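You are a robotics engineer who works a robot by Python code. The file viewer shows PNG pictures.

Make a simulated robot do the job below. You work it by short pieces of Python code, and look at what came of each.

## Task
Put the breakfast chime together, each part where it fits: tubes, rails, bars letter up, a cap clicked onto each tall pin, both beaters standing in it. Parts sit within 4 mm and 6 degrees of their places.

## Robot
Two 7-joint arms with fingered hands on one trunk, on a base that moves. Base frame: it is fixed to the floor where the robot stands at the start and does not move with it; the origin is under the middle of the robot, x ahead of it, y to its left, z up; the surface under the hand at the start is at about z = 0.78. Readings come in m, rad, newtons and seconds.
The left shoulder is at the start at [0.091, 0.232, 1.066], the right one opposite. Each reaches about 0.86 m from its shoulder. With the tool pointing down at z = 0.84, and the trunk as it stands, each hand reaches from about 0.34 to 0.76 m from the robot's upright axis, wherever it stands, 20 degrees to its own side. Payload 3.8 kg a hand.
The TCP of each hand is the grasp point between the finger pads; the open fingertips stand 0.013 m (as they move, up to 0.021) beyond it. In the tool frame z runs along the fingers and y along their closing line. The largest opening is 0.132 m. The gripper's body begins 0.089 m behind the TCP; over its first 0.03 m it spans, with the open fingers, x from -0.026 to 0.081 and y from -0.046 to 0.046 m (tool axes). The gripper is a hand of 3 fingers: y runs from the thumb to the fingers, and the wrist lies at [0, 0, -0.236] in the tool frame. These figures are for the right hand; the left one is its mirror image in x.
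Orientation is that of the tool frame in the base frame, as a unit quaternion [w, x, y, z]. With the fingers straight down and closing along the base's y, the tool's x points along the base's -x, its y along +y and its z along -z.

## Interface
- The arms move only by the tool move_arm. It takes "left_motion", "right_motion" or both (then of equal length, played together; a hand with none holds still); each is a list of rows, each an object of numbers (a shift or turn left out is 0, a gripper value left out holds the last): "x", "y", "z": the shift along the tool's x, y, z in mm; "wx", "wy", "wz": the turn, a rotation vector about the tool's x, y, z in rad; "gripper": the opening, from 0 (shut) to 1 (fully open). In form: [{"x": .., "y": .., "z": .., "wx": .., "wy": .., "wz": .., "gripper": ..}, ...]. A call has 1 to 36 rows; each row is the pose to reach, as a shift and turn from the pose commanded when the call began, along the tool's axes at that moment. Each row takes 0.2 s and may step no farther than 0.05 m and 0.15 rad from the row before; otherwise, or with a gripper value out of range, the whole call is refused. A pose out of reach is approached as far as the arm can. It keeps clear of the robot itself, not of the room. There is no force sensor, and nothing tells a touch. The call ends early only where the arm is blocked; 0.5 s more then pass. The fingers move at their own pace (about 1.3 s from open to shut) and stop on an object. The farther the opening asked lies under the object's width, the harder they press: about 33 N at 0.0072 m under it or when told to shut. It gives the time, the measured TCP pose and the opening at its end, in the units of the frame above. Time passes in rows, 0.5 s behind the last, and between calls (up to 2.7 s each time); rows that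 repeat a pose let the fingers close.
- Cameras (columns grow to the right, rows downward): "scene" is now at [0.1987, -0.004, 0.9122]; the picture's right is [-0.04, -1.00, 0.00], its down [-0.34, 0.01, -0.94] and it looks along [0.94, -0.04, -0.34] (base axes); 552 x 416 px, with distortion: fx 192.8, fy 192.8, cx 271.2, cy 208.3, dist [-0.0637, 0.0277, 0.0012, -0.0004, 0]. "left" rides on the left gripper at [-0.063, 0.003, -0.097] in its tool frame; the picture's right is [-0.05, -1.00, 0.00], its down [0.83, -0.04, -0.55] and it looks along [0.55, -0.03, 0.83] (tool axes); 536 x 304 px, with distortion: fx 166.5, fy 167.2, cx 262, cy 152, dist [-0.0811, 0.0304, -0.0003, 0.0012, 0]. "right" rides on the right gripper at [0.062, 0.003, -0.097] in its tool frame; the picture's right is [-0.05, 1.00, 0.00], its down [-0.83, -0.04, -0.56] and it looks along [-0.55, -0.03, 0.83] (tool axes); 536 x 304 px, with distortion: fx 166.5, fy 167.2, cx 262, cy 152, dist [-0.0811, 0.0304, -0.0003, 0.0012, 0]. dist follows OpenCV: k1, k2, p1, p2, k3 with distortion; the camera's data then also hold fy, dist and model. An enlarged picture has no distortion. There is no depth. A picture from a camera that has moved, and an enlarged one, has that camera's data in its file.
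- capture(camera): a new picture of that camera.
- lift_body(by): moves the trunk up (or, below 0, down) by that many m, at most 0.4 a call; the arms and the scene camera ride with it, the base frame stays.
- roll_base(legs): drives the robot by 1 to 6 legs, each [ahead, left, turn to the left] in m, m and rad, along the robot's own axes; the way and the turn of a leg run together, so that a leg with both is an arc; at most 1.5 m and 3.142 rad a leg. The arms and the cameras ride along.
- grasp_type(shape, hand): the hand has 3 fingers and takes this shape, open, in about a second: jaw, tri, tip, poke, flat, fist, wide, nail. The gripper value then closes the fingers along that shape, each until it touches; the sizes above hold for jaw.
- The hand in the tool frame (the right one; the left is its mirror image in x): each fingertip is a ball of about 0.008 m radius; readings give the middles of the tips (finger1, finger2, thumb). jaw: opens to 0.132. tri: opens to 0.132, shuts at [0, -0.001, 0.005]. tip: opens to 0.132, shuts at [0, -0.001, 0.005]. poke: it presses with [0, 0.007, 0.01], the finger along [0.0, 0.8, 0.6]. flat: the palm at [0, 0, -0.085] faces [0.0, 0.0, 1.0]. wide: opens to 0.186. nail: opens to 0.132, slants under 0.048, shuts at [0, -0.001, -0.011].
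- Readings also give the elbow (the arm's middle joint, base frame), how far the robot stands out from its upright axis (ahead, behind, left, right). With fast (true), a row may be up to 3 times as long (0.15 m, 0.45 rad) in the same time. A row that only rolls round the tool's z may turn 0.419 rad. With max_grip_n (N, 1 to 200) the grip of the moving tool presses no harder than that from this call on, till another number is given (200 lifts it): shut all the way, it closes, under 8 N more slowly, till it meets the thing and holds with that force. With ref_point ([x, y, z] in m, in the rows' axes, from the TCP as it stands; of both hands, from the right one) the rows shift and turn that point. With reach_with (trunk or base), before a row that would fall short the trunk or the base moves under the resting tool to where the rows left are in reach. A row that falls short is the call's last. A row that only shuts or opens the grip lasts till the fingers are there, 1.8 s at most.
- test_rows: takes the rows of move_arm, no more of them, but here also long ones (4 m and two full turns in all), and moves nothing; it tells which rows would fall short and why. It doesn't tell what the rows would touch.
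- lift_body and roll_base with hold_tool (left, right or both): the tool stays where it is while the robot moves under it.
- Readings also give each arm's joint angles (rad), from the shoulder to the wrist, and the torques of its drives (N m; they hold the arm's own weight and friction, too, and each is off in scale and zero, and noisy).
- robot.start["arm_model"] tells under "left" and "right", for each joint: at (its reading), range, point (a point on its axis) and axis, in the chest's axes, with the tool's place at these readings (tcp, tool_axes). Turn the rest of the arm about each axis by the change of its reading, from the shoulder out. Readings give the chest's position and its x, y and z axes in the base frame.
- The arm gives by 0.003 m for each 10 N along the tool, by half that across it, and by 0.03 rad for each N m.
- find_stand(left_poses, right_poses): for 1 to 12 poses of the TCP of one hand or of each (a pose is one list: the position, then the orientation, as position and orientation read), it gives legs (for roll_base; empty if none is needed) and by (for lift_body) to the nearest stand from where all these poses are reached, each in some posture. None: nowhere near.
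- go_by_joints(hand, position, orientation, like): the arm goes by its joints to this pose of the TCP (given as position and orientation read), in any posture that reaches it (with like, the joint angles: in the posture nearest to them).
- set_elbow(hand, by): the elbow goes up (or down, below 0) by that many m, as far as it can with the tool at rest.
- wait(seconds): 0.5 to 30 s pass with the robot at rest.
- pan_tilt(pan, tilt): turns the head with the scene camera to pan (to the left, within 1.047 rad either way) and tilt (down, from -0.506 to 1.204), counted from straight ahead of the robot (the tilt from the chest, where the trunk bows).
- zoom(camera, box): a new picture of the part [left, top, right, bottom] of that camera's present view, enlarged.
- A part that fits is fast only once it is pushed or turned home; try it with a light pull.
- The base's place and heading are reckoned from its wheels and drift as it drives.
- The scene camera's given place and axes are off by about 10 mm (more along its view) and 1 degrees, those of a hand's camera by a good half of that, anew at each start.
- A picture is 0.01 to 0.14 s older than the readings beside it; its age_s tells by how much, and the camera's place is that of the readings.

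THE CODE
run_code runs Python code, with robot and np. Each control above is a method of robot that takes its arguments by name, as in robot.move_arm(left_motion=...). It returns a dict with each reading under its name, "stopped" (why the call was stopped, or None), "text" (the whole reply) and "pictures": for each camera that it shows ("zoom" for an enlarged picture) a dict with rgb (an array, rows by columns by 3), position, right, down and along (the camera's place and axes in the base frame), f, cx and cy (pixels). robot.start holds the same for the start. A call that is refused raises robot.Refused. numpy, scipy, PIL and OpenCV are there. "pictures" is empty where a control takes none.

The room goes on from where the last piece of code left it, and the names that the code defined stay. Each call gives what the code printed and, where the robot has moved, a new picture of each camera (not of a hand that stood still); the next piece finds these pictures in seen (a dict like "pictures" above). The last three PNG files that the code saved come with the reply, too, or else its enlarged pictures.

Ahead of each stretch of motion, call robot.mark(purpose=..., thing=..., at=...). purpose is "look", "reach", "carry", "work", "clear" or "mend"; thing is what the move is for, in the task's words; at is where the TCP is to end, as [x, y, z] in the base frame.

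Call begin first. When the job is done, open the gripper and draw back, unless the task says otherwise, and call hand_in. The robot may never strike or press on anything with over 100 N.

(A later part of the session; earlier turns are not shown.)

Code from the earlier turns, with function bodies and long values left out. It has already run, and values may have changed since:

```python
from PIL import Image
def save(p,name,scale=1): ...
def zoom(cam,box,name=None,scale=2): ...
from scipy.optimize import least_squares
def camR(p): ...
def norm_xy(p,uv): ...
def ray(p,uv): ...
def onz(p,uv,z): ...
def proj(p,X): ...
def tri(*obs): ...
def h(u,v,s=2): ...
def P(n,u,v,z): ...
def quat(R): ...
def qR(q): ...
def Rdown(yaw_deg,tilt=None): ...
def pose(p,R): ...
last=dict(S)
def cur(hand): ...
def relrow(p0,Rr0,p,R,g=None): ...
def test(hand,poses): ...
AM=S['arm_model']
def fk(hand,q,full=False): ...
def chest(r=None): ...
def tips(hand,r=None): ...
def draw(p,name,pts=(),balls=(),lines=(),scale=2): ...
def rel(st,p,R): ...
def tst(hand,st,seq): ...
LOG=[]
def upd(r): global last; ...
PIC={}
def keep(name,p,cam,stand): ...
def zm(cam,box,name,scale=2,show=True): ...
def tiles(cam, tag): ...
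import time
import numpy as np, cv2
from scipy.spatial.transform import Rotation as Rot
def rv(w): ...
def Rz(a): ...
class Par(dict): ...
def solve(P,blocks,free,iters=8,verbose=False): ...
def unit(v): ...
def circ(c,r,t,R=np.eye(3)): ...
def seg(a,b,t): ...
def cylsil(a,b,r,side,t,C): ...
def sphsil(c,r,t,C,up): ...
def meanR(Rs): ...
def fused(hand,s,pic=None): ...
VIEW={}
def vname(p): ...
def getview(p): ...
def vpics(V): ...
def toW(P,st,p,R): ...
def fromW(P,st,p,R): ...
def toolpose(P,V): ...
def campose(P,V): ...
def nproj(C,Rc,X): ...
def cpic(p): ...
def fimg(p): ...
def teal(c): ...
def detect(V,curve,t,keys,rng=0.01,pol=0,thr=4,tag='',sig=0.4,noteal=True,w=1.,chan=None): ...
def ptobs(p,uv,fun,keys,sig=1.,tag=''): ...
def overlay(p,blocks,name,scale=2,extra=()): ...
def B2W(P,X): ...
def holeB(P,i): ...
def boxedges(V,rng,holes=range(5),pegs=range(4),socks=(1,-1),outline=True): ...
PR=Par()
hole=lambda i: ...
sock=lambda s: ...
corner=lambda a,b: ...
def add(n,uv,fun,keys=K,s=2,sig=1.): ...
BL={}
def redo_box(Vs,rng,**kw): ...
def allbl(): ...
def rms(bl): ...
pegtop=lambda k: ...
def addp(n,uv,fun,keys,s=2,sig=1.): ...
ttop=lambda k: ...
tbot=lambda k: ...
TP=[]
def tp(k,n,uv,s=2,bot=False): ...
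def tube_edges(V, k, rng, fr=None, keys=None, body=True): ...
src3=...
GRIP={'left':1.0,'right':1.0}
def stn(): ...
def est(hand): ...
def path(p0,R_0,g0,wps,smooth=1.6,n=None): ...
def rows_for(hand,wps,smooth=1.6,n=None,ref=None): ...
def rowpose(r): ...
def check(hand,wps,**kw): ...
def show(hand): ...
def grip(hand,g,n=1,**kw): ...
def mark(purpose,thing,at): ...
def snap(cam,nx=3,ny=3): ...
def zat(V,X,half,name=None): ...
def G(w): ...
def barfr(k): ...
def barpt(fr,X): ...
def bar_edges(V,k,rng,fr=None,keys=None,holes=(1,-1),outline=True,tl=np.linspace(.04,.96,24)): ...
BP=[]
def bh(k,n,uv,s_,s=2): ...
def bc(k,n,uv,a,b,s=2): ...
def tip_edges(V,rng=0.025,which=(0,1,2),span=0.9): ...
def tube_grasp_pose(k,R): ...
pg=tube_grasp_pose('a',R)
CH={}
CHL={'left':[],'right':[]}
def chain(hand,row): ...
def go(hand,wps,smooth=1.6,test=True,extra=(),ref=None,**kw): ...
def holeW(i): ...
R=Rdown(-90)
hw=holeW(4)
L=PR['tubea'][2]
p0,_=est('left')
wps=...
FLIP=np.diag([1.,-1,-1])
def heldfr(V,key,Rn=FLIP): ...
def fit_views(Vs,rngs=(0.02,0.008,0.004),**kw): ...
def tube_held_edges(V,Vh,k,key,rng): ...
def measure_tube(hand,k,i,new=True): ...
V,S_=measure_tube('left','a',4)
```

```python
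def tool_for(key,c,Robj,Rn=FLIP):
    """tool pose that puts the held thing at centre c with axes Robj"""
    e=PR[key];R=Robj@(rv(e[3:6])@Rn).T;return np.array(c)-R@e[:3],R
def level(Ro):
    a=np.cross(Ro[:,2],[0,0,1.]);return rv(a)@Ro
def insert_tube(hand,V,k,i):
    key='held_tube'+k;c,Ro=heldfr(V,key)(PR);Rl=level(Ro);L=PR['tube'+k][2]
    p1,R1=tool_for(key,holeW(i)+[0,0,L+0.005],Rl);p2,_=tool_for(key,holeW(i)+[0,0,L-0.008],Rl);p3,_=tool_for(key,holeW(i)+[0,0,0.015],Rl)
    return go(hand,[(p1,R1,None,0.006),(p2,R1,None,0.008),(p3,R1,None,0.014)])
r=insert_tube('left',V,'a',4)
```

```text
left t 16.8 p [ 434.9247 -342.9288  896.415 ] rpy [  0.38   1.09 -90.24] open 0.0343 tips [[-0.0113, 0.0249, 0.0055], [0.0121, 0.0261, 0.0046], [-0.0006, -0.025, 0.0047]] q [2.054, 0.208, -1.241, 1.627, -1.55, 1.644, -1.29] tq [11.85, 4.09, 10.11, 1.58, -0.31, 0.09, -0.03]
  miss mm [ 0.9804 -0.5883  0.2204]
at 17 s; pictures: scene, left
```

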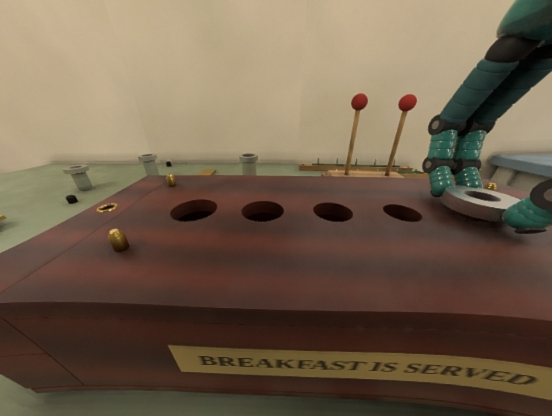

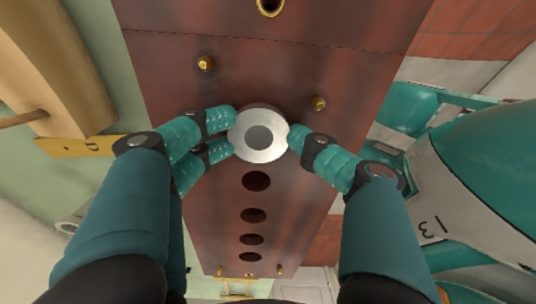

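```python
V=snap('left');fit_views([V],holes=range(4))
R=Rdown(-90);p0,R_=est('left');tb=ttop('b')(PR)
wps=[(p0+[0,0,0.035],R,G(0.058),0.025),([0.50,-0.2,0.96],R,G(0.064),0.045),([0.70,0.24,0.93],R,None,0.045),(tb+[0,0,0.05],R,None,0.03)]
print(check('left',wps),check('left',wps+[(tb,R,None,0.03)]))
mark('clear','smallest tube',p0+[0,0,0.035])
grip('left',G(0.054))
mark('reach','second tube',tb)
go('left',wps);
```

```text
v_left_8 (379, 0.29, 0.07) [-0.2648 -0.3792 -0.2108 -0.0821 -1.1718  1.144 ]
(20, 'left hand would fall short: row 19, 20 (row 19: joint 7 at its end (1 is at the shoulder); short by 0.014 m and 0.0 rad; another posture of the arm reaches the last pose; with reach_with the robot looks for a place from which the rows are in reach)') (21, 'left hand would fall short: row 18, 19, 20, 21 (row 18: joint 7 at its end (1 is at the shoulder); short by 0.005 m and 0.0 rad; another posture of the arm reaches the last pose; with reach_with the robot looks for a place from which the rows are in reach)')
left t 18.0 p [ 435.3149 -342.8539  896.4917] rpy [  0.44   1.07 -90.05] open 0.0532 tips [[-0.0121, 0.0339, 0.0047], [0.012, 0.0345, 0.0053], [0.0006, -0.0361, 0.0038]] q [2.054, 0.209, -1.241, 1.628, -1.552, 1.644, -1.288] tq [11.51, 3.78, 9.83, 1.92, -0.07, 0.06, -0.06]
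Traceback (most recent call last):
  File "code24", line 9, in <module>
    go('left',wps);
    ~~^^^^^^^^^^^^
  File "code21", line 13, in go
    if 'every row' not in t: raise RuntimeError(t)
                             ^^^^^^^^^^^^^^^^^^^^^
RuntimeError: left hand would fall short: row 19, 20 (row 19: joint 7 at its end (1 is at the shoulder); short by 0.014 m and 0.0 rad; another posture of the arm reaches the last pose; with reach_with the robot looks for a place from which the rows are in reach)
at 18 s; pictures: scene, left, 235_zoom.png, 236_zoom.png, 237_zoom.png
```

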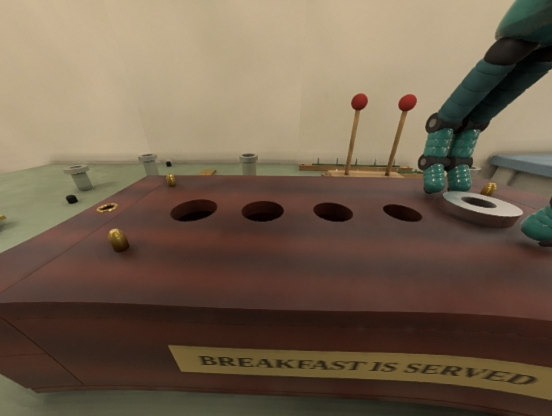

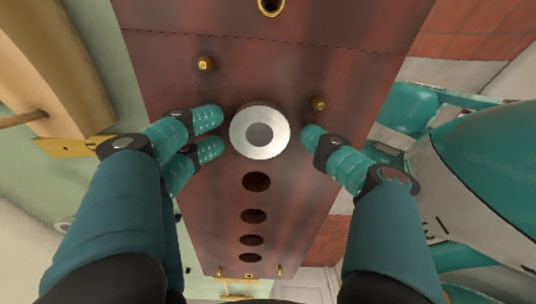

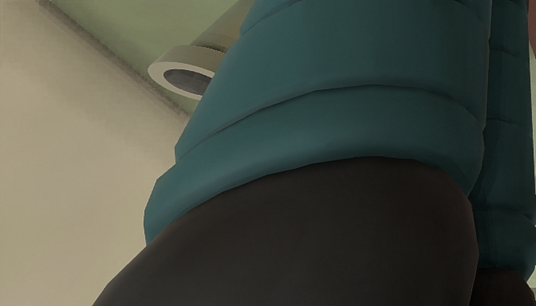

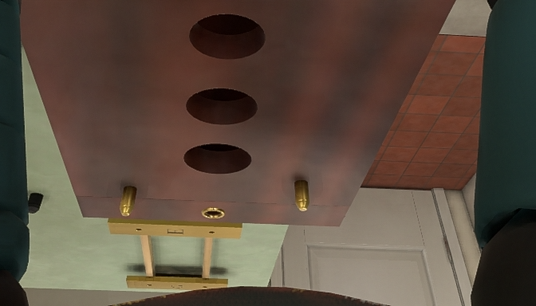

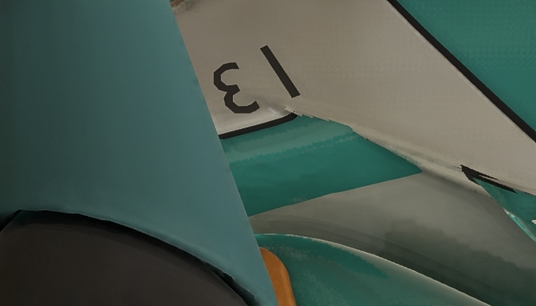

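```python
def tiny(): Image.new('RGB',(8,8)).save('t.png')
R=Rdown(-25);p0,R_=est('left')
wps=[(p0+[0,0,0.035],Rdown(-90),G(0.058),0.025),([0.50,-0.2,0.96],Rdown(-72),G(0.064),0.045),([0.70,0.24,0.93],R,None,0.045),(tb+[0,0,0.05],R,None,0.03)]
print(check('left',wps+[(tb,R,None,0.03)]))
go('left',wps);
def measure_pick_tube(hand,k,extra=()):
    V=snap(hand,2,2);c=ttop(k)(PR);zat(V,c,36,'zt%d'%len(LOG));kk='tube'+k
    for rng in (0.035,0.012,0.004):
        BL[(kk,V['name'])]=tube_edges(V,k,rng,body=False)
        solve(PR,allbl(),[V['name'],kk])
    print(kk,PR[kk]*1000,'view',PR[V['name']]*1000,rms(BL[(kk,V['name'])]))
    overlay(PIC['zt%d'%len(LOG)],allbl(),'a.png',scale=1);return V
V=measure_pick_tube('left','b')
print(est('left')[0]-CH['left'][0])
```

```text
(21, 'every row is in reach')
left t 22.4 p [722.7454 272.662  886.3913] rpy [ -0.14   0.44 -24.95] open 0.0631 tips [[-0.0126, 0.0396, 0.0053], [0.012, 0.0393, 0.0051], [-0.0005, -0.0402, 0.0041]] q [1.698, 1.187, -1.126, 0.853, -1.576, 1.62, -1.951] tq [11.74, 7.47, 7.15, 2.43, -0.13, -0.07, 0.04]
  miss mm [-1.2699 -1.5712  0.0278]
tubeb [723.9735 274.1946  54.5449  13.4057  11.4636] view [ 0.0499  1.2999 -0.2786  0.2743  0.0581  0.0043] (72, 0.2, 0.0)
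[ 0.0001 -0.0012  0.0003]
at 22 s; pictures: scene, left, a.png
```

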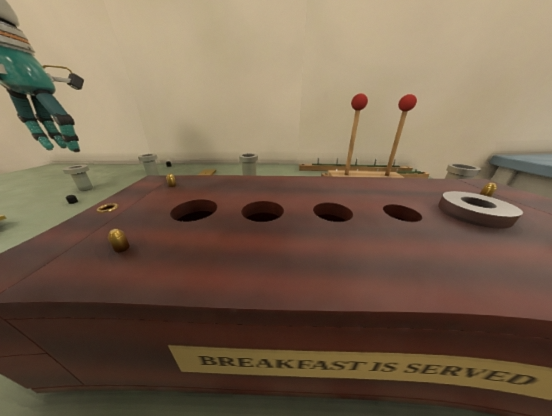

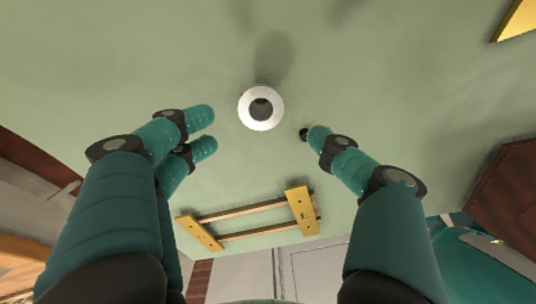

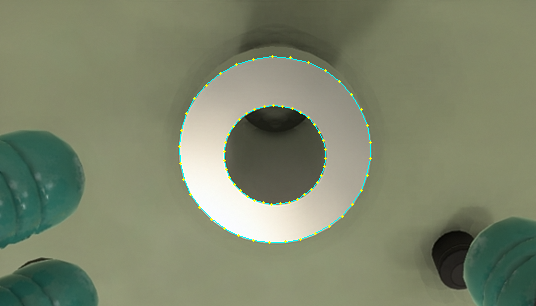

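```python
def blend(hand,a=0.25):
    p,R=est(hand);pc,Rc=CH[hand];w=Rot.from_matrix(R@Rc.T).as_rotvec()
    print('  est-chain mm',(p-pc)*1000,'deg',np.degrees(w))
    CH[hand]=(pc+a*(p-pc),rv(a*w)@Rc)
def mixref(hand):
    p,R=est(hand);pc,Rc=CH[hand];return (p+pc)/2,meanR([R,Rc,Rc])
def pick_tube(hand,k,R):
    pg=tube_grasp_pose(k,R)+[0,0,0.0005];blend(hand)
    go(hand,[(pg+[0,0,0.025],R,G(0.058),0.025),(pg,R,G(0.056),0.015)],ref=mixref(hand))
    r=grip(hand,0,max_grip_n=15)
    assert 0.030<last[hand+'_opening']<0.042
def carry_tube(hand,k,i,R,via):
    hw=holeW(i);L=PR['tube'+k][2];p0,R_=CH[hand]
    wps=[(p0+[0,0,0.03],R_,None,0.025)]+via+[(hw+[0,0,L+0.032],R,None,0.04),(hw+[0,0,L+0.012]-R@np.array([0,0.0012,0]),R,None,0.018)]
    mark('carry','tube',hw+[0,0,0.015]);go(hand,wps,ref=CH[hand])
pick_tube('left','b',Rdown(-25))
carry_tube('left','b',3,Rdown(-90),[([0.62,0.10,0.975],Rdown(-50),None,0.045),([0.46,-0.22,0.978],Rdown(-88),None,0.045)])
V,S_=measure_tube('left','b',3);blend('left')
```

```text
est-chain mm [ 0.0729 -1.1906  0.327 ] deg [ 0.2409  0.4192 -0.0361]
left t 23.7 p [723.1437 273.0074 836.4845] rpy [  0.2   -0.03 -24.9 ] open 0.056 tips [[-0.0114, 0.0365, 0.0052], [0.0124, 0.0354, 0.0048], [-0.0003, -0.0374, 0.004]] q [1.609, 1.169, -1.127, 0.871, -1.578, 1.518, -1.939] tq [12.04, 8.05, 7.6, 2.24, -0.05, -0.06, -0.02]
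  miss mm [-0.534  -0.5528 -0.3901]
left t 25.4 p [723.1544 272.746  836.4845] rpy [  0.21  -0.08 -24.96] open 0.0351 tips [[-0.0121, 0.026, 0.005], [0.0121, 0.0264, 0.0052], [-0.0003, -0.0254, 0.0037]] q [1.609, 1.169, -1.127, 0.873, -1.578, 1.518, -1.939] tq [12.29, 7.67, 7.47, 2.1, -0.07, 0.03, -0.02]
left t 29.7 p [ 436.7549 -284.3745  948.2383] rpy [ -0.13   0.21 -90.24] open 0.0343 tips [[-0.0121, 0.026, 0.005], [0.0124, 0.0243, 0.0049], [-0.0003, -0.0254, 0.0037]] q [2.075, 0.405, -1.157, 1.822, -1.44, 1.691, -1.264] tq [11.4, 4.4, 9.79, 1.42, -0.07, 0.1, -0.07]
  miss mm [0.8725 0.5194 0.3212]
v_left_13 (273, 0.26, 0.05) [ 0.0366 -1.0107 -0.9698 -0.94   -0.8972  4.7127]
v_scene_13 (374, 0.29, 0.04) [-0.0282  0.0462  0.2863 -0.0459  0.2457  0.0277]
hand cam only: tilt [ 1.0251 -0.5522] bottom-hole [-0.1194 -0.4542 12.295 ]
held [-0.5529  1.3629 -0.7741 22.624  12.0657 -0.    ] (61, 0.3, 0.0) (40, 0.76, 0.07)
both: tilt [ 1.3342 -0.8493] bottom-hole [-0.4865 -0.0851 12.1152] top-hole [ 0.7836 -0.8936 66.6393]
  est-chain mm [ 0.6202 -0.3386 -0.6773] deg [0.1582 0.038  0.0039]
at 30 s; pictures: scene, left, a.png, b.png
```

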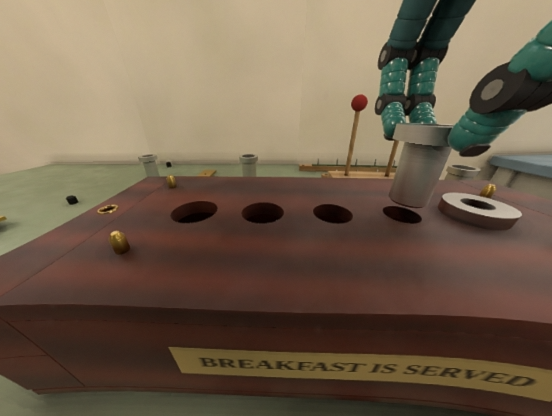

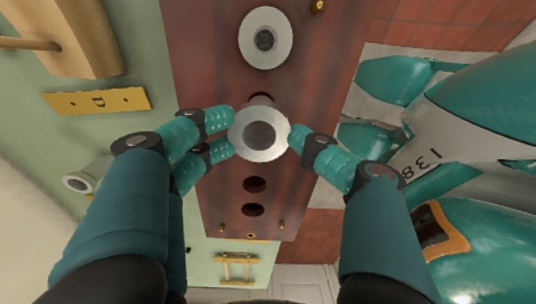

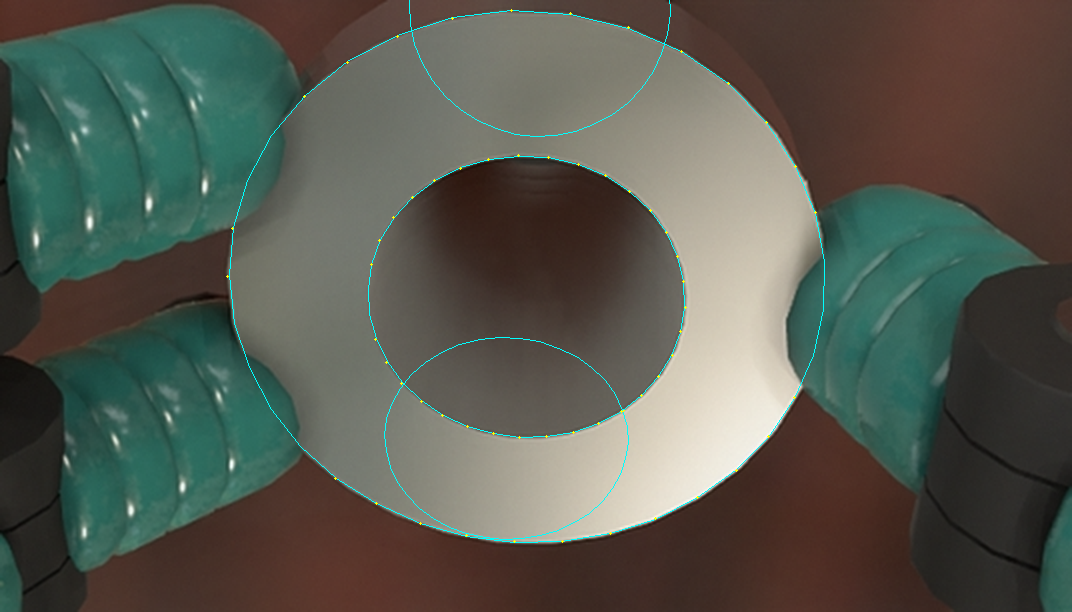

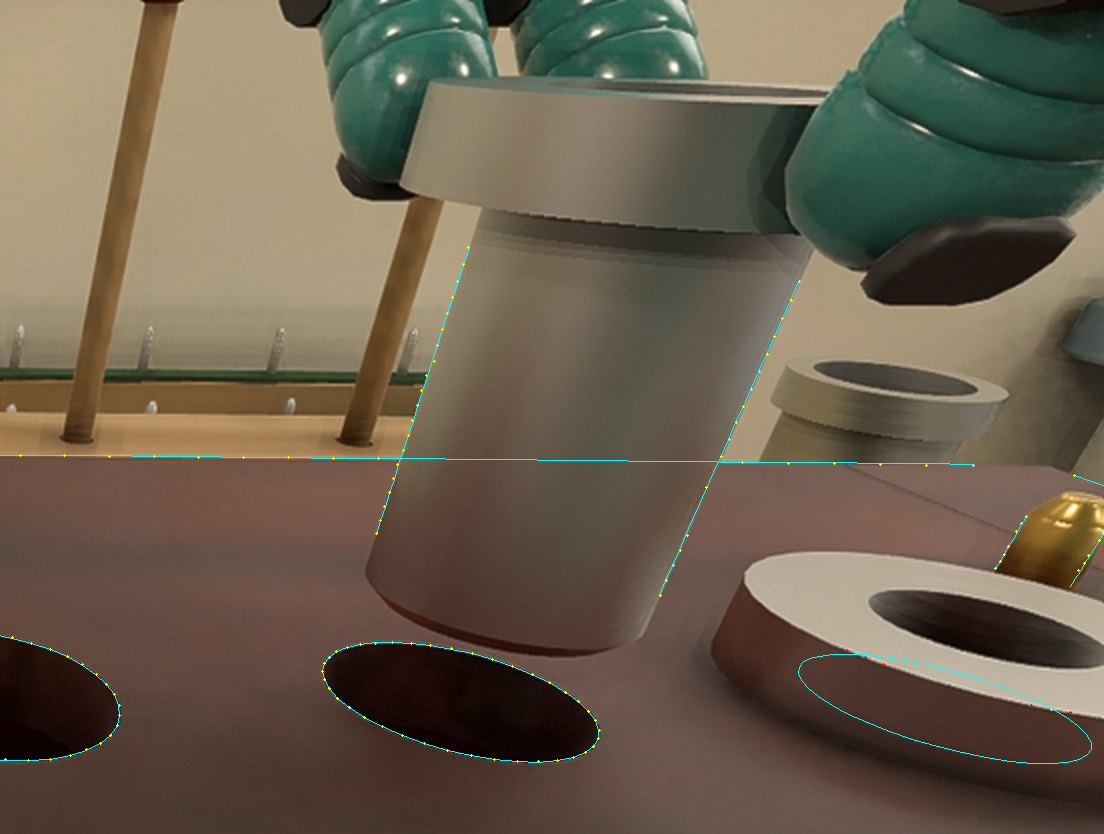

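```python
OPEN=[0,1,2,3]
def drop_tags(V,tags): BL[('box',V['name'])]=[b for b in BL[('box',V['name'])] if b['tag'] not in tags]
for v in (V,S_): drop_tags(v,['h4'])
def gsolve(show_=('he_left','he_right','he_scene','box','boxg','table'),iters=4):
    t0=time.time();sd=solve(PR,allbl()+TP+BP,list(PR),iters=iters)
    for k in show_: print(k,PR[k]*1000,sd[k]*1000)
    print('took',round(time.time()-t0,1));return sd
def insert_tube(hand,V,k,i):
    key='held_tube'+k;c,Ro=heldfr(V,key)(PR);Rl=level(Ro);L=PR['tube'+k][2]
    p1,R1=tool_for(key,holeW(i)+[0,0,L+0.005],Rl);p2,_=tool_for(key,holeW(i)+[0,0,L-0.008],Rl);p3,_=tool_for(key,holeW(i)+[0,0,0.0155],Rl)
    r=go(hand,[(p1,R1,None,0.006),(p2,R1,None,0.008),(p3,R1,None,0.016)])
    assert not r.get('stopped') and abs(est(hand)[0][2]-p3[2])<0.0025
    return r
gsolve()
c,R=heldfr(V,'held_tubeb')(PR);print(np.degrees(R[:2,2]),(c-R[:,2]*PR['tubeb'][2]-holeW(3))*1000)
tc=ttop('c')(PR);R=Rdown(-25)
def leave_wps(hand,t,R,Rm):
    p0,R_=CH[hand]
    return [(p0+[0,0,0.035],R_,G(0.058),0.025),((p0+t)/2*[1,1,0]+[0,0,0.955],Rm,G(0.064),0.045),(t+[-0.02,0,0.085],R,None,0.045),(t+[0,0,0.045],R,None,0.03)]
print(check('left',leave_wps('left',tc,R,Rdown(-55))+[(tc,R,None,0.03)]))
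insert_tube('left',V,'b',3)
mark('clear','second tube',est('left')[0]+[0,0,0.035]);grip('left',G(0.054));tiny()
```

```text
he_left [ 7.9295 -0.9239 -2.8014  1.1567  4.5916 -0.6978] [0.3141 0.2593 0.6157 0.6657 0.6454 1.2763]
he_right [ 2.2077 -2.546   3.4912  3.6596  1.2888 -5.6074] [0.7704 0.7502 0.8393 1.0612 1.0887 1.597 ]
he_scene [-6.436  -8.0472 -1.0009 -2.3725 -7.2673 -2.3748] [0.5038 0.6855 0.5211 0.6923 1.2205 0.844 ]
box [ 438.6381 -228.4086  881.8566  -27.9925] [0.3547 0.3741 0.6404 1.1296]
boxg [ 56.0424 205.1351  84.9854 188.1112   7.0989   5.       1.0382  -0.0475] [0.0613 0.2223 0.093  0.2059 0.0198 2.     0.0287 0.0169]
table [782.489] [1.4348]
took 10.7
[ 1.1556 -0.6696] [-0.2655 -0.2875 12.1656]
(19, 'every row is in reach')
left t 31.6 p [ 434.2771 -284.4294  896.1119] rpy [  1.05  -0.6  -90.15] open 0.0343 tips [[-0.0121, 0.026, 0.005], [0.0124, 0.0243, 0.0049], [-0.0003, -0.0254, 0.0037]] q [1.995, 0.393, -1.237, 1.876, -1.56, 1.62, -1.234] tq [11.47, 3.91, 10.05, 2.18, -0.13, -0.16, 0.0]
  miss mm [-1.3789 -0.634  -0.3515]
left t 32.8 p [ 434.6777 -284.4578  896.651 ] rpy [  1.15  -0.65 -90.1 ] open 0.0527 tips [[-0.0123, 0.0337, 0.0055], [0.0111, 0.035, 0.005], [-0.0004, -0.0358, 0.0037]] q [1.997, 0.394, -1.237, 1.876, -1.56, 1.62, -1.234] tq [11.52, 3.62, 9.61, 1.94, -0.07, 0.04, -0.01]
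at 33 s; pictures: scene, left, t.png
```

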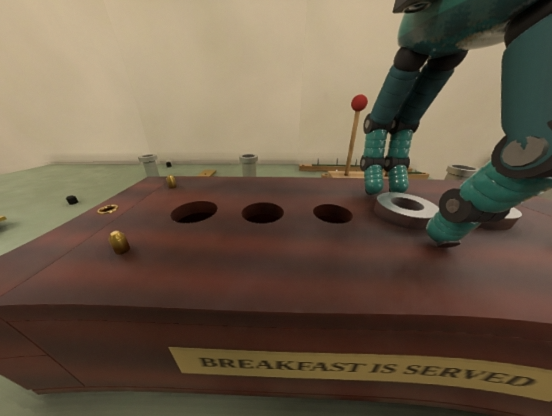

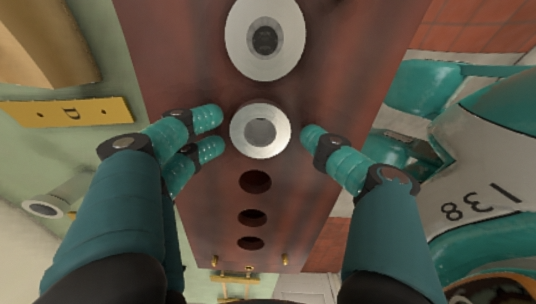

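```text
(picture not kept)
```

```python
OPEN=[0,1,2]
mark('reach','third tube',tc)
go('left',leave_wps('left',tc,Rdown(-25),Rdown(-55)),ref=CH['left'])
V=measure_pick_tube('left','c')
V=snap('left');Vc=V
```

```text
left t 36.6 p [788.6561 140.6079 891.9076] rpy [ -0.08   0.04 -25.26] open 0.0633 tips [[-0.0122, 0.0392, 0.0048], [0.0125, 0.0396, 0.0051], [0.0003, -0.0416, 0.0035]] q [1.871, 0.778, -1.203, 0.461, -1.623, 1.616, -1.92] tq [15.19, 5.02, 4.41, 1.94, -0.12, 0.1, 0.07]
  miss mm [-2.0219  0.7242  0.0255]
tubec [790.7096 139.9075  64.3845  14.8051  12.9383] view [ 0.3442 -1.0189  0.3459 -0.3023  0.1563 -0.0084] (72, 0.22, 0.0)
at 37 s; pictures: scene, left, a.png
```

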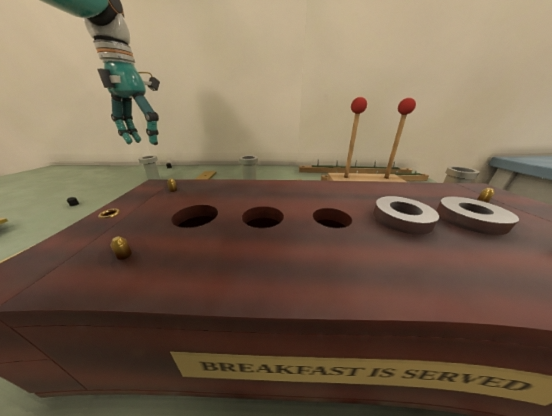

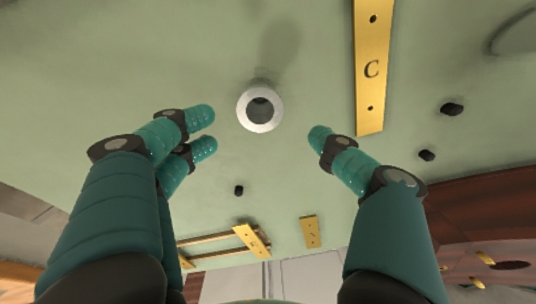

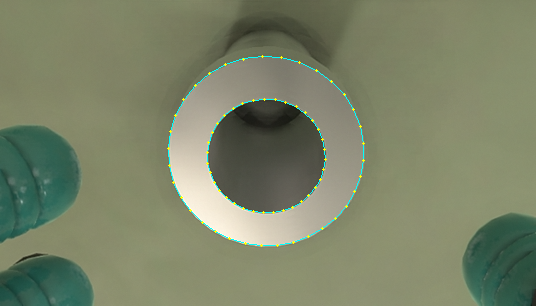

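```python
for k in 'CAE': BL[('bar'+k,Vc['name'])]=bar_edges(Vc,k,0.01)
BL[('box',Vc['name'])]=boxedges(Vc,0.008,holes=[0],pegs=[],socks=(1,))
zat(Vc,onz(cpic(Vc['full']),(451,109),0.79),26,'capz1');zat(Vc,onz(cpic(Vc['full']),(426,155),0.79),26,'capz2')
def measure_tube(hand,k,i,new=True):
    V=snap(hand);S_=snap('scene');key='held_tube'+k
    if key not in PR: PR.add(key,[0,0.0007,0,0,0,0],[.003,.003,.003,.05,.05,1e-5])
    zt,zs='zt%d'%len(LOG),'zs%d'%len(LOG)
    c,_=heldfr(V,key)(PR);zat(V,c,36,zt);zat(S_,c-[0,0,PR['tube'+k][2]*0.7],75,zs)
    fit_views([V,S_],holes=OPEN)
    for rng in (0.03,0.01,0.004):
        BL[(key,V['name'])]=tube_held_edges(V,V,k,key,rng);solve(PR,BL[(key,V['name'])],[key])
    c,R=heldfr(V,key)(PR);print('hand cam only: tilt',np.degrees(R[:2,2]),'bottom-hole',(c-R[:,2]*PR['tube'+k][2]-holeW(i))*1000)
    for rng in (0.012,0.004):
        BL[(key,S_['name'])]=tube_held_edges(S_,V,k,key,rng)
        solve(PR,allbl(),[key,V['name'],S_['name'],'tube'+k])
    c,R=heldfr(V,key)(PR);print('held',PR[key]*1000,rms(BL[(key,V['name'])]),rms(BL[(key,S_['name'])]))
    print('both: tilt',np.degrees(R[:2,2]),'bottom-hole',(c-R[:,2]*PR['tube'+k][2]-holeW(i))*1000,'top-hole',(c-holeW(i))*1000)
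    overlay(PIC[zs],allbl(),'b.png',scale=1)
    return V,S_
pick_tube('left','c',Rdown(-25))
carry_tube('left','c',2,Rdown(-90),[([0.68,0.04,0.985],Rdown(-45),None,0.045),([0.47,-0.18,0.988],Rdown(-88),None,0.045)])
V,S_=measure_tube('left','c',2);blend('left')
```

```text
est-chain mm [-1.5247 -0.7157  0.5051] deg [-0.0927  0.0476 -0.2895]
left t 38.1 p [790.7902 138.5526 846.0104] rpy [  0.09   0.09 -24.78] open 0.0553 tips [[-0.012, 0.0358, 0.0048], [0.0123, 0.0358, 0.005], [0.0001, -0.0368, 0.004]] q [1.81, 0.731, -1.208, 0.412, -1.625, 1.538, -1.934] tq [14.94, 5.51, 4.63, 2.06, -0.03, -0.07, -0.08]
  miss mm [ 0.3764 -0.7205 -1.3631]
left t 39.4 p [790.6978 138.6375 845.8182] rpy [  0.07   0.12 -24.84] open 0.0351 tips [[-0.0126, 0.0253, 0.0049], [0.0125, 0.0265, 0.0042], [0.0003, -0.0269, 0.004]] q [1.81, 0.731, -1.208, 0.412, -1.625, 1.539, -1.934] tq [15.06, 5.75, 4.55, 2.52, -0.03, 0.0, -0.01]
left t 43.1 p [ 436.7628 -228.4991  956.7855] rpy [  0.09  -0.11 -89.85] open 0.0349 tips [[-0.0126, 0.0253, 0.0049], [0.0125, 0.0265, 0.0042], [0.0, -0.0262, 0.004]] q [2.063, 0.583, -1.14, 1.997, -1.381, 1.682, -1.253] tq [11.42, 4.01, 10.03, 1.46, 0.02, -0.06, 0.02]
  miss mm [-0.6753 -0.0904 -1.4556]
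v_left_19 (232, 0.25, 0.09) [ 1.0118  0.7353  1.5909  0.6531 -0.257   0.3598]
v_scene_19 (328, 0.31, 0.05) [-0.0433  0.007   0.1518  0.0159  0.2039 -0.105 ]
hand cam only: tilt [0.6956 1.6927] bottom-hole [-0.1856  0.0645 13.9735]
held [  1.3889   1.1954  -1.7145  17.3035 -25.9315  -0.    ] (62, 0.27, 0.0) (39, 0.39, 0.05)
both: tilt [0.8606 1.5322] bottom-hole [-0.4086  0.3109 13.854 ] top-hole [ 0.5585  2.0327 78.209 ]
  est-chain mm [0.5712 0.6388 0.1084] deg [-0.0438 -0.126   0.1779]
at 43 s; pictures: scene, left, b.png
```

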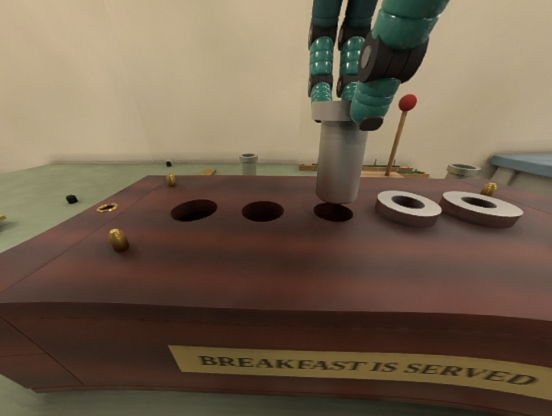

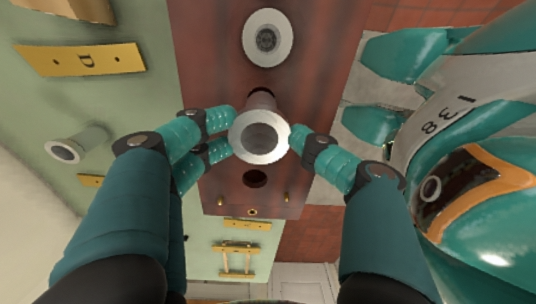

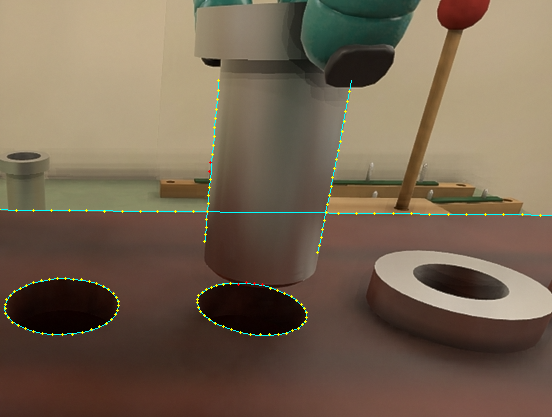

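```python
zat(V,[0.70,-0.248,0.786],45,'zD19')
BL[('barD',V['name'])]=bar_edges(V,'D',0.01)
insert_tube('left',V,'c',2)
mark('clear','third tube',est('left')[0]+[0,0,0.035]);grip('left',G(0.054));OPEN=[0,1]
td=ttop('d')(PR);R=Rdown(-60)
wps=leave_wps('left',td,R,Rdown(-75));print(check('left',wps+[(td,R,None,0.03)]))
mark('reach','fourth tube',td)
go('left',wps,ref=CH['left'])
V=measure_pick_tube('left','d');Vd=snap('left')
```

```text
left t 45.2 p [ 436.5519 -230.5263  894.3078] rpy [  0.68   1.67 -89.77] open 0.0349 tips [[-0.0126, 0.0253, 0.0049], [0.0125, 0.0265, 0.0042], [0.0, -0.0262, 0.004]] q [1.981, 0.534, -1.25, 2.011, -1.518, 1.63, -1.23] tq [11.21, 3.45, 9.43, 1.61, -0.23, -0.33, 0.05]
  miss mm [-0.9251 -0.7703 -1.2784]
left t 46.3 p [ 436.6034 -230.9478  894.6964] rpy [  0.69   1.61 -89.77] open 0.0535 tips [[-0.0119, 0.0345, 0.0049], [0.0117, 0.035, 0.0053], [0.0012, -0.036, 0.0043]] q [1.981, 0.534, -1.248, 2.011, -1.518, 1.63, -1.23] tq [11.64, 3.08, 9.48, 1.93, -0.1, 0.09, -0.02]
(13, 'every row is in reach')
left t 49.2 p [ 743.1768 -126.2047  898.9994] rpy [ -0.21   0.01 -59.86] open 0.0627 tips [[-0.0118, 0.0391, 0.0053], [0.0122, 0.0406, 0.0057], [0.0001, -0.0408, 0.0045]] q [1.965, 0.522, -1.253, 0.827, -1.576, 1.621, -1.887] tq [15.82, 5.0, 7.52, 2.59, 0.01, 0.15, 0.05]
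  miss mm [-1.676  -0.4081 -0.7187]
tubed [ 744.6396 -125.8457   72.3074   16.3046   14.4422] view [ 1.3115  0.0714 -1.1363 -0.1065 -0.3533 -0.0017] (70, 0.17, 0.01)
at 49 s; pictures: scene, left, a.png
```

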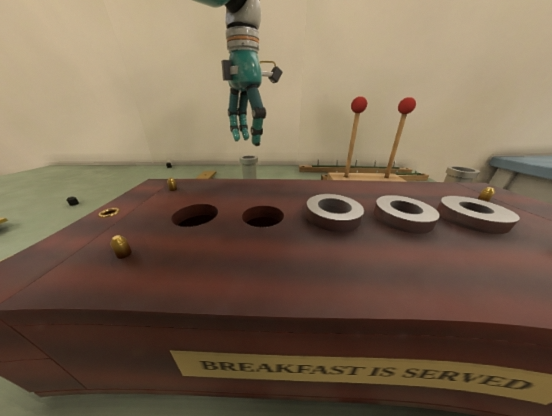

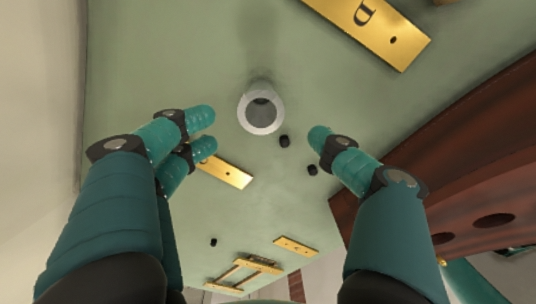

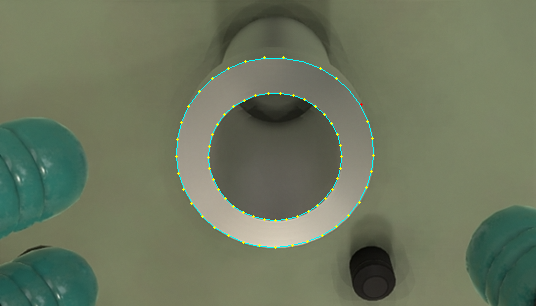

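```python
for k in 'CDA': BL[('bar'+k,Vd['name'])]=bar_edges(Vd,k,0.012)
zat(Vd,onz(cpic(Vd['full']),(298,155),0.79),26,'capz3')
solve(PR,allbl(),[Vd['name'],'tubed','barC','barD'])
pick_tube('left','d',Rdown(-60))
carry_tube('left','d',1,Rdown(-90),[([0.68,-0.135,0.992],Rdown(-68),None,0.04),([0.48,-0.165,0.996],Rdown(-88),None,0.045)])
V,S_=measure_tube('left','d',1);blend('left')
```

```text
est-chain mm [-0.466  -0.3126 -1.8144] deg [-0.0742  0.0877 -0.3442]
left t 50.4 p [ 744.7535 -126.8442  855.4957] rpy [ -0.13   0.01 -59.88] open 0.0561 tips [[-0.0119, 0.0361, 0.0045], [0.0123, 0.0358, 0.004], [0.0001, -0.0371, 0.0034]] q [1.906, 0.497, -1.274, 0.815, -1.602, 1.553, -1.892] tq [15.4, 4.55, 6.88, 2.16, -0.06, -0.02, -0.07]
  miss mm [ 0.7829 -0.6658  0.1747]
left t 51.7 p [ 744.5006 -126.8631  855.7393] rpy [ -0.11   0.   -59.85] open 0.0356 tips [[-0.0123, 0.0247, 0.0045], [0.0119, 0.0259, 0.0053], [-0.0002, -0.0263, 0.0044]] q [1.906, 0.499, -1.274, 0.82, -1.602, 1.553, -1.888] tq [15.2, 4.87, 7.43, 2.27, -0.08, -0.04, -0.01]
left t 54.8 p [ 438.8044 -172.9368  965.2149] rpy [ -0.1    0.06 -90.21] open 0.0345 tips [[-0.0127, 0.0237, 0.0046], [0.0119, 0.0259, 0.0053], [-0.0005, -0.0261, 0.0042]] q [2.025, 0.757, -1.103, 2.131, -1.333, 1.689, -1.297] tq [10.75, 3.93, 9.35, 0.65, -0.08, 0.13, -0.08]
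  miss mm [-0.2023 -0.5486 -0.9737]
v_left_25 (180, 0.3, 0.1) [-0.1815  0.2858 -0.2465 -0.1985 -0.8288  7.8609]
v_scene_25 (272, 0.27, 0.04) [-0.0703  0.0299  0.2037 -0.0937  0.1267  0.1647]
hand cam only: tilt [0.9363 0.5471] bottom-hole [-1.3844  0.9635 10.5607]
held [ 1.7764  1.0591  0.2047 18.6581 -9.5111 -0.    ] (62, 0.25, 0.0) (40, 0.32, 0.05)
both: tilt [1.0773 0.4888] bottom-hole [-1.5879  1.067  10.5168] top-hole [-0.2278  1.684  82.8331]
  est-chain mm [-0.0793 -0.0971 -1.296 ] deg [0.0607 0.0106 0.2436]
at 55 s; pictures: scene, left, b.png
```

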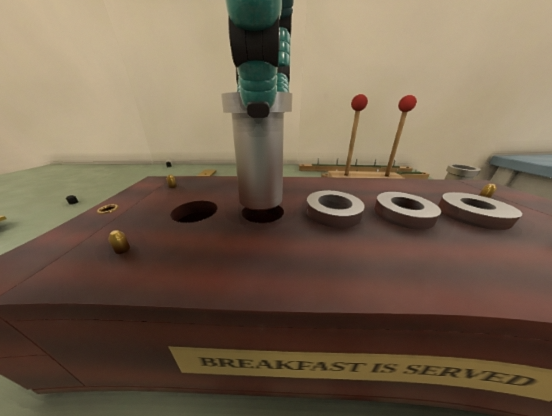

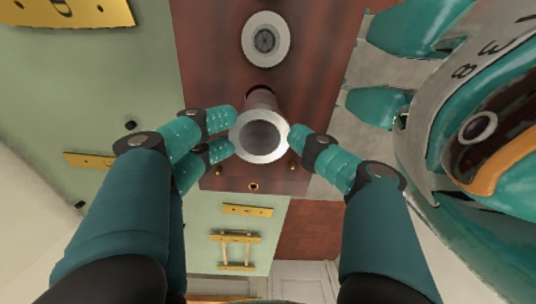

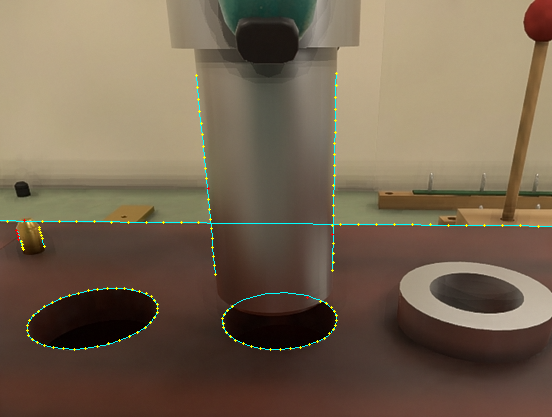

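```python
for n_ in VIEW:
    if 'scene' not in n_: PR.prior[n_][1][3:]=[.0018,.0018,.003]
exec(src3.split('GRIP=')[0]); 
_gv=getview
def getview(p):
    new=vname(p) not in VIEW;V=_gv(p)
    if new and V['cam']!='scene': PR.prior[V['name']][1][3:]=[.0018,.0018,.003]
    return V
for k in 'AD': BL[('bar'+k,V['name'])]=bar_edges(V,k,0.012)
solve(PR,allbl(),[V['name'],'held_tubed'])
c,R=heldfr(V,'held_tubed')(PR);print(PR[V['name']]*1000,np.degrees(R[:2,2]),(c-R[:,2]*PR['tubed'][2]-holeW(1))*1000)
insert_tube('left',V,'d',1)
park=np.array([0.52,0.12,1.0])
mark('clear','fourth tube',park);grip('left',G(0.054));OPEN=[0]
p0,R_=CH['left']
go('left',[(p0+[0,0,0.04],R_,None,0.025),(park,Rdown(-60),None,0.045)],ref=CH['left'])
def ik(hand,p,R,q0,r=None,w=0.01):
    cp,cR=chest(r);pc=cR.T@(p-cp);Rc=cR.T@R;rg=np.array(AM[hand]['range'])
    def f(q):
        pp,RR=fk(hand,q);return np.r_[(pp-pc),0.2*Rot.from_matrix(RR@Rc.T).as_rotvec(),w*0.1*(q-q0)]
    s=least_squares(f,np.clip(q0,rg[:,0]+1e-3,rg[:,1]-1e-3),bounds=(rg[:,0],rg[:,1]));pts=fk(hand,s.x,True)[2]
    return s.x,np.linalg.norm(s.fun[:6]),cp+cR@pts[3]
te=ttop('e')(PR)
print(last['right_joint angles'])
for q0 in ([1.7,1.19,1.13,0.85,1.58,-1.62,1.5],[1.7,1.19,-1.13,0.85,1.58,-1.62,0],[1.7,1.19,1.13,0.85,-1.58,1.62,0],[1.7,1.19,1.13,0.85,1.58,1.62,0]):
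    for yaw in (0,-90,90):
        print(yaw,ik('right',te+[0,0,0.06],Rdown(yaw),np.array(q0)),ik('right',holeW(0)+[0,0,0.09],Rdown(yaw),np.array(q0))[:2])
tiny()
```

```text
[-0.085   0.3428 -0.2053 -1.0954  0.2004  8.8439] [1.2087 0.5387] [-1.6277  1.0413 10.5782]
left t 56.6 p [ 440.4416 -177.5013  897.5146] rpy [  1.42   0.48 -90.15] open 0.0256 tips [[-0.0119, 0.0142, 0.0031], [0.0129, 0.0215, 0.0052], [-0.0001, -0.0202, 0.003]] q [1.923, 0.714, -1.225, 2.173, -1.524, 1.616, -1.264] tq [10.08, 4.0, 7.0, 1.98, 0.0, 1.02, 0.07]
  miss mm [ 1.2908 -3.3428  0.0108]
left t 57.8 p [ 440.6727 -175.4946  897.3427] rpy [  1.43   0.61 -90.14] open 0.054 tips [[-0.0126, 0.0352, 0.0047], [0.0121, 0.0347, 0.0049], [-0.0003, -0.0361, 0.0036]] q [1.922, 0.717, -1.227, 2.176, -1.525, 1.616, -1.264] tq [11.44, 3.46, 9.02, 1.68, -0.06, 0.05, 0.02]
left t 60.4 p [519.9616 121.1283 999.089 ] rpy [ -0.11  -0.16 -60.11] open 0.0541 tips [[-0.0126, 0.0352, 0.0047], [0.0121, 0.0347, 0.0049], [-0.0003, -0.0361, 0.0036]] q [1.749, 1.634, -0.979, 2.058, -1.248, 1.716, -1.719] tq [7.21, 4.42, 8.96, 0.64, -0.02, 0.15, -0.02]
  miss mm [-0.0384  1.1283 -0.911 ]
[0.602, 2.079, 0.382, 2.173, 2.288, -1.705, -0.691]
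0 (array([ 1.2926,  1.1305, -0.4091,  1.6043,  1.3396, -2.0071, -0.9632]), np.float64(1.5309961238218344e-05), array([ 0.394 , -0.6549,  1.0407])) (array([ 1.8585,  0.3466, -0.8684,  1.8794,  1.5776, -2.0071,  0.3222]), np.float64(9.42388172593483e-06))
-90 (array([ 1.2925,  1.1305, -0.409 ,  1.6043,  1.3396, -2.0071,  0.6075]), np.float64(9.53390807153602e-06), array([ 0.394 , -0.6549,  1.0407])) (array([ 1.8585,  0.3466, -0.8684,  1.8794,  1.5776, -2.0071,  1.893 ]), np.float64(1.0929811341104213e-05))
90 (array([ 1.9497,  0.6579, -0.7188,  0.0349,  1.0009, -2.0071,  2.9364]), np.float64(0.10048949771729809), array([ 0.4972, -0.4713,  1.1439])) (array([ 0.4303, -0.4014, -0.8129,  2.4851, -0.7634, -2.0071,  3.002 ]), np.float64(0.1908089778576773))
0 (array([ 1.648 ,  1.3855, -1.0575,  1.6218,  1.66  , -1.645 , -0.9361]), np.float64(6.734721831280548e-06), array([ 0.378 , -0.675 ,  1.1356])) (array([ 2.0783,  0.4977, -1.1223,  1.8874,  1.7541, -1.7124,  0.2936]), np.float64(6.415546736218372e-06))
-90 (array([ 1.6725,  1.3925, -1.0942,  1.6226,  1.6725, -1.6294,  0.6332]), np.float64(9.4305071647225e-06), array([ 0.3775, -0.6749,  1.1399])) (array([ 2.1656,  0.536 , -1.2211,  1.8898,  1.816 , -1.6096,  1.8421]), np.float64(1.6479817180764065e-05))
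90 (array([ 1.6288,  1.3795, -1.0283,  1.6213,  1.6499, -1.6576, -2.5058]), np.float64(1.5572285099415988e-05), array([ 0.3784, -0.6751,  1.1322])) (array([ 2.026 ,  0.4692, -1.0625,  1.8858,  1.7156, -1.7775, -1.2663]), np.float64(6.465351354355061e-06))
0 (array([ 1.2923,  1.1304, -0.4088,  1.6051, -1.8018,  2.0071,  2.1789]), np.float64(2.1104552076629112e-05), array([ 0.394 , -0.6549,  1.0406])) (array([ 2.8528,  0.5099, -1.9909,  1.8887, -0.7129,  0.948 ,  3.0019]), np.float64(5.1559184279576975e-05))
-90 (array([ 1.0301,  0.1844,  0.2563,  1.8706,  2.8623,  2.0071, -3.002 ]), np.float64(0.15029939726482416), array([ 0.3794, -0.4391,  0.849 ])) (array([ 1.8582,  0.3466, -0.8683,  1.8804, -1.5637,  2.0071, -1.2477]), np.float64(9.609096282962735e-06))
90 (array([ 1.2922,  1.1304, -0.4088,  1.6052, -1.8018,  2.0071,  0.6083]), np.float64(1.2627890488179737e-05), array([ 0.394 , -0.6549,  1.0406])) (array([ 1.8583,  0.3465, -0.8682,  1.8802, -1.5638,  2.0071,  1.8937]), np.float64(1.8670563165121906e-05))
0 (array([ 1.8518, -0.1008,  1.3535,  1.6269,  1.807 ,  1.9904,  0.5232]), np.float64(9.454577277214337e-06), array([ 0.4721, -0.2994,  1.0452])) (array([ 2.7841, -0.4014,  2.5656,  1.1446,  1.1976,  1.9466,  1.5665]), np.float64(0.13836500083005318))
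-90 (array([ 1.925 , -0.1128,  1.4567,  1.6278,  1.7367,  1.9141,  2.0771]), np.float64(1.3906547852508316e-05), array([ 0.472 , -0.2905,  1.0646])) (array([ 2.8197, -0.4014,  2.5656,  1.275 ,  1.2198,  1.9231,  3.002 ]), np.float64(0.13889232256624404))
90 (array([ 1.8359, -0.0972,  1.331 ,  1.6267,  1.823 ,  2.0071, -1.0429]), np.float64(1.3690945155434765e-05), array([ 0.4721, -0.3016,  1.0411])) (array([ 2.784 , -0.4014,  2.5656,  1.1442,  1.1975,  1.9467, -0.0039]), np.float64(0.13837424080161775))
at 60 s; pictures: scene, left, t.png
```

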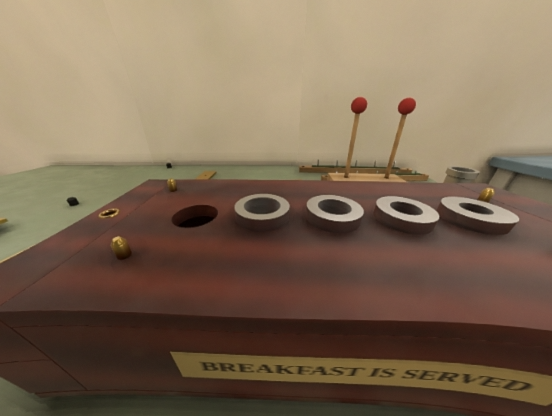

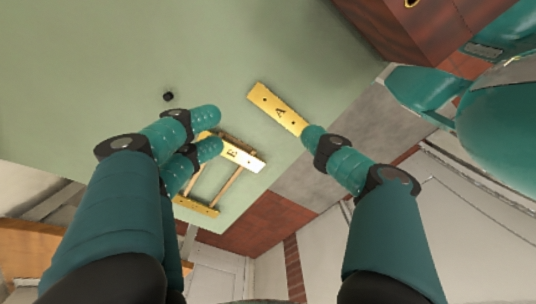

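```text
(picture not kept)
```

```python
S_=snap('scene');V=snap('left')
fit_views([S_],holes=OPEN)
zat(S_,holeW(2)+[0,0.02,0.005],60,'chk')
for k,i in zip('abcd',(4,3,2,1)):
    key='seat'+k;PR.add(key,[0,0,0.010],[.001,.001,.003])
    fr=lambda P,key=key,i=i:(B2W(P,holeB(P,i)+P[key]),np.eye(3))
    for rng in (0.012,0.004):
        BL[(key,S_['name'])]=tube_edges(S_,k,rng,fr,[key,'box','boxg'],body=False);solve(PR,BL[(key,S_['name'])],[key])
    print(k,PR[key]*1000,rms(BL[(key,S_['name'])]))
overlay(PIC['chk'],allbl(),'a.png')
for k in 'AEG': BL[('bar'+k,V['name'])]=bar_edges(V,k,0.012)
print(list(robot.capture(camera='left').keys()))
```

```text
v_scene_28 (257, 0.24, 0.05) [ 0.0261  0.1155  0.1561 -0.0607  0.2486  0.0105]
a [ 0.5004 -0.5582 10.1323] (72, 0.18, 0.0)
b [-0.8178 -0.6531 10.0716] (72, 0.19, 0.0)
c [-0.2902 -0.2732 10.0917] (72, 0.16, 0.0)
d [ 0.0743  0.3715 10.0812] (72, 0.12, 0.0)
['stopped', 'text', 'taken', 'pictures']
at 60 s; pictures: a.png
```

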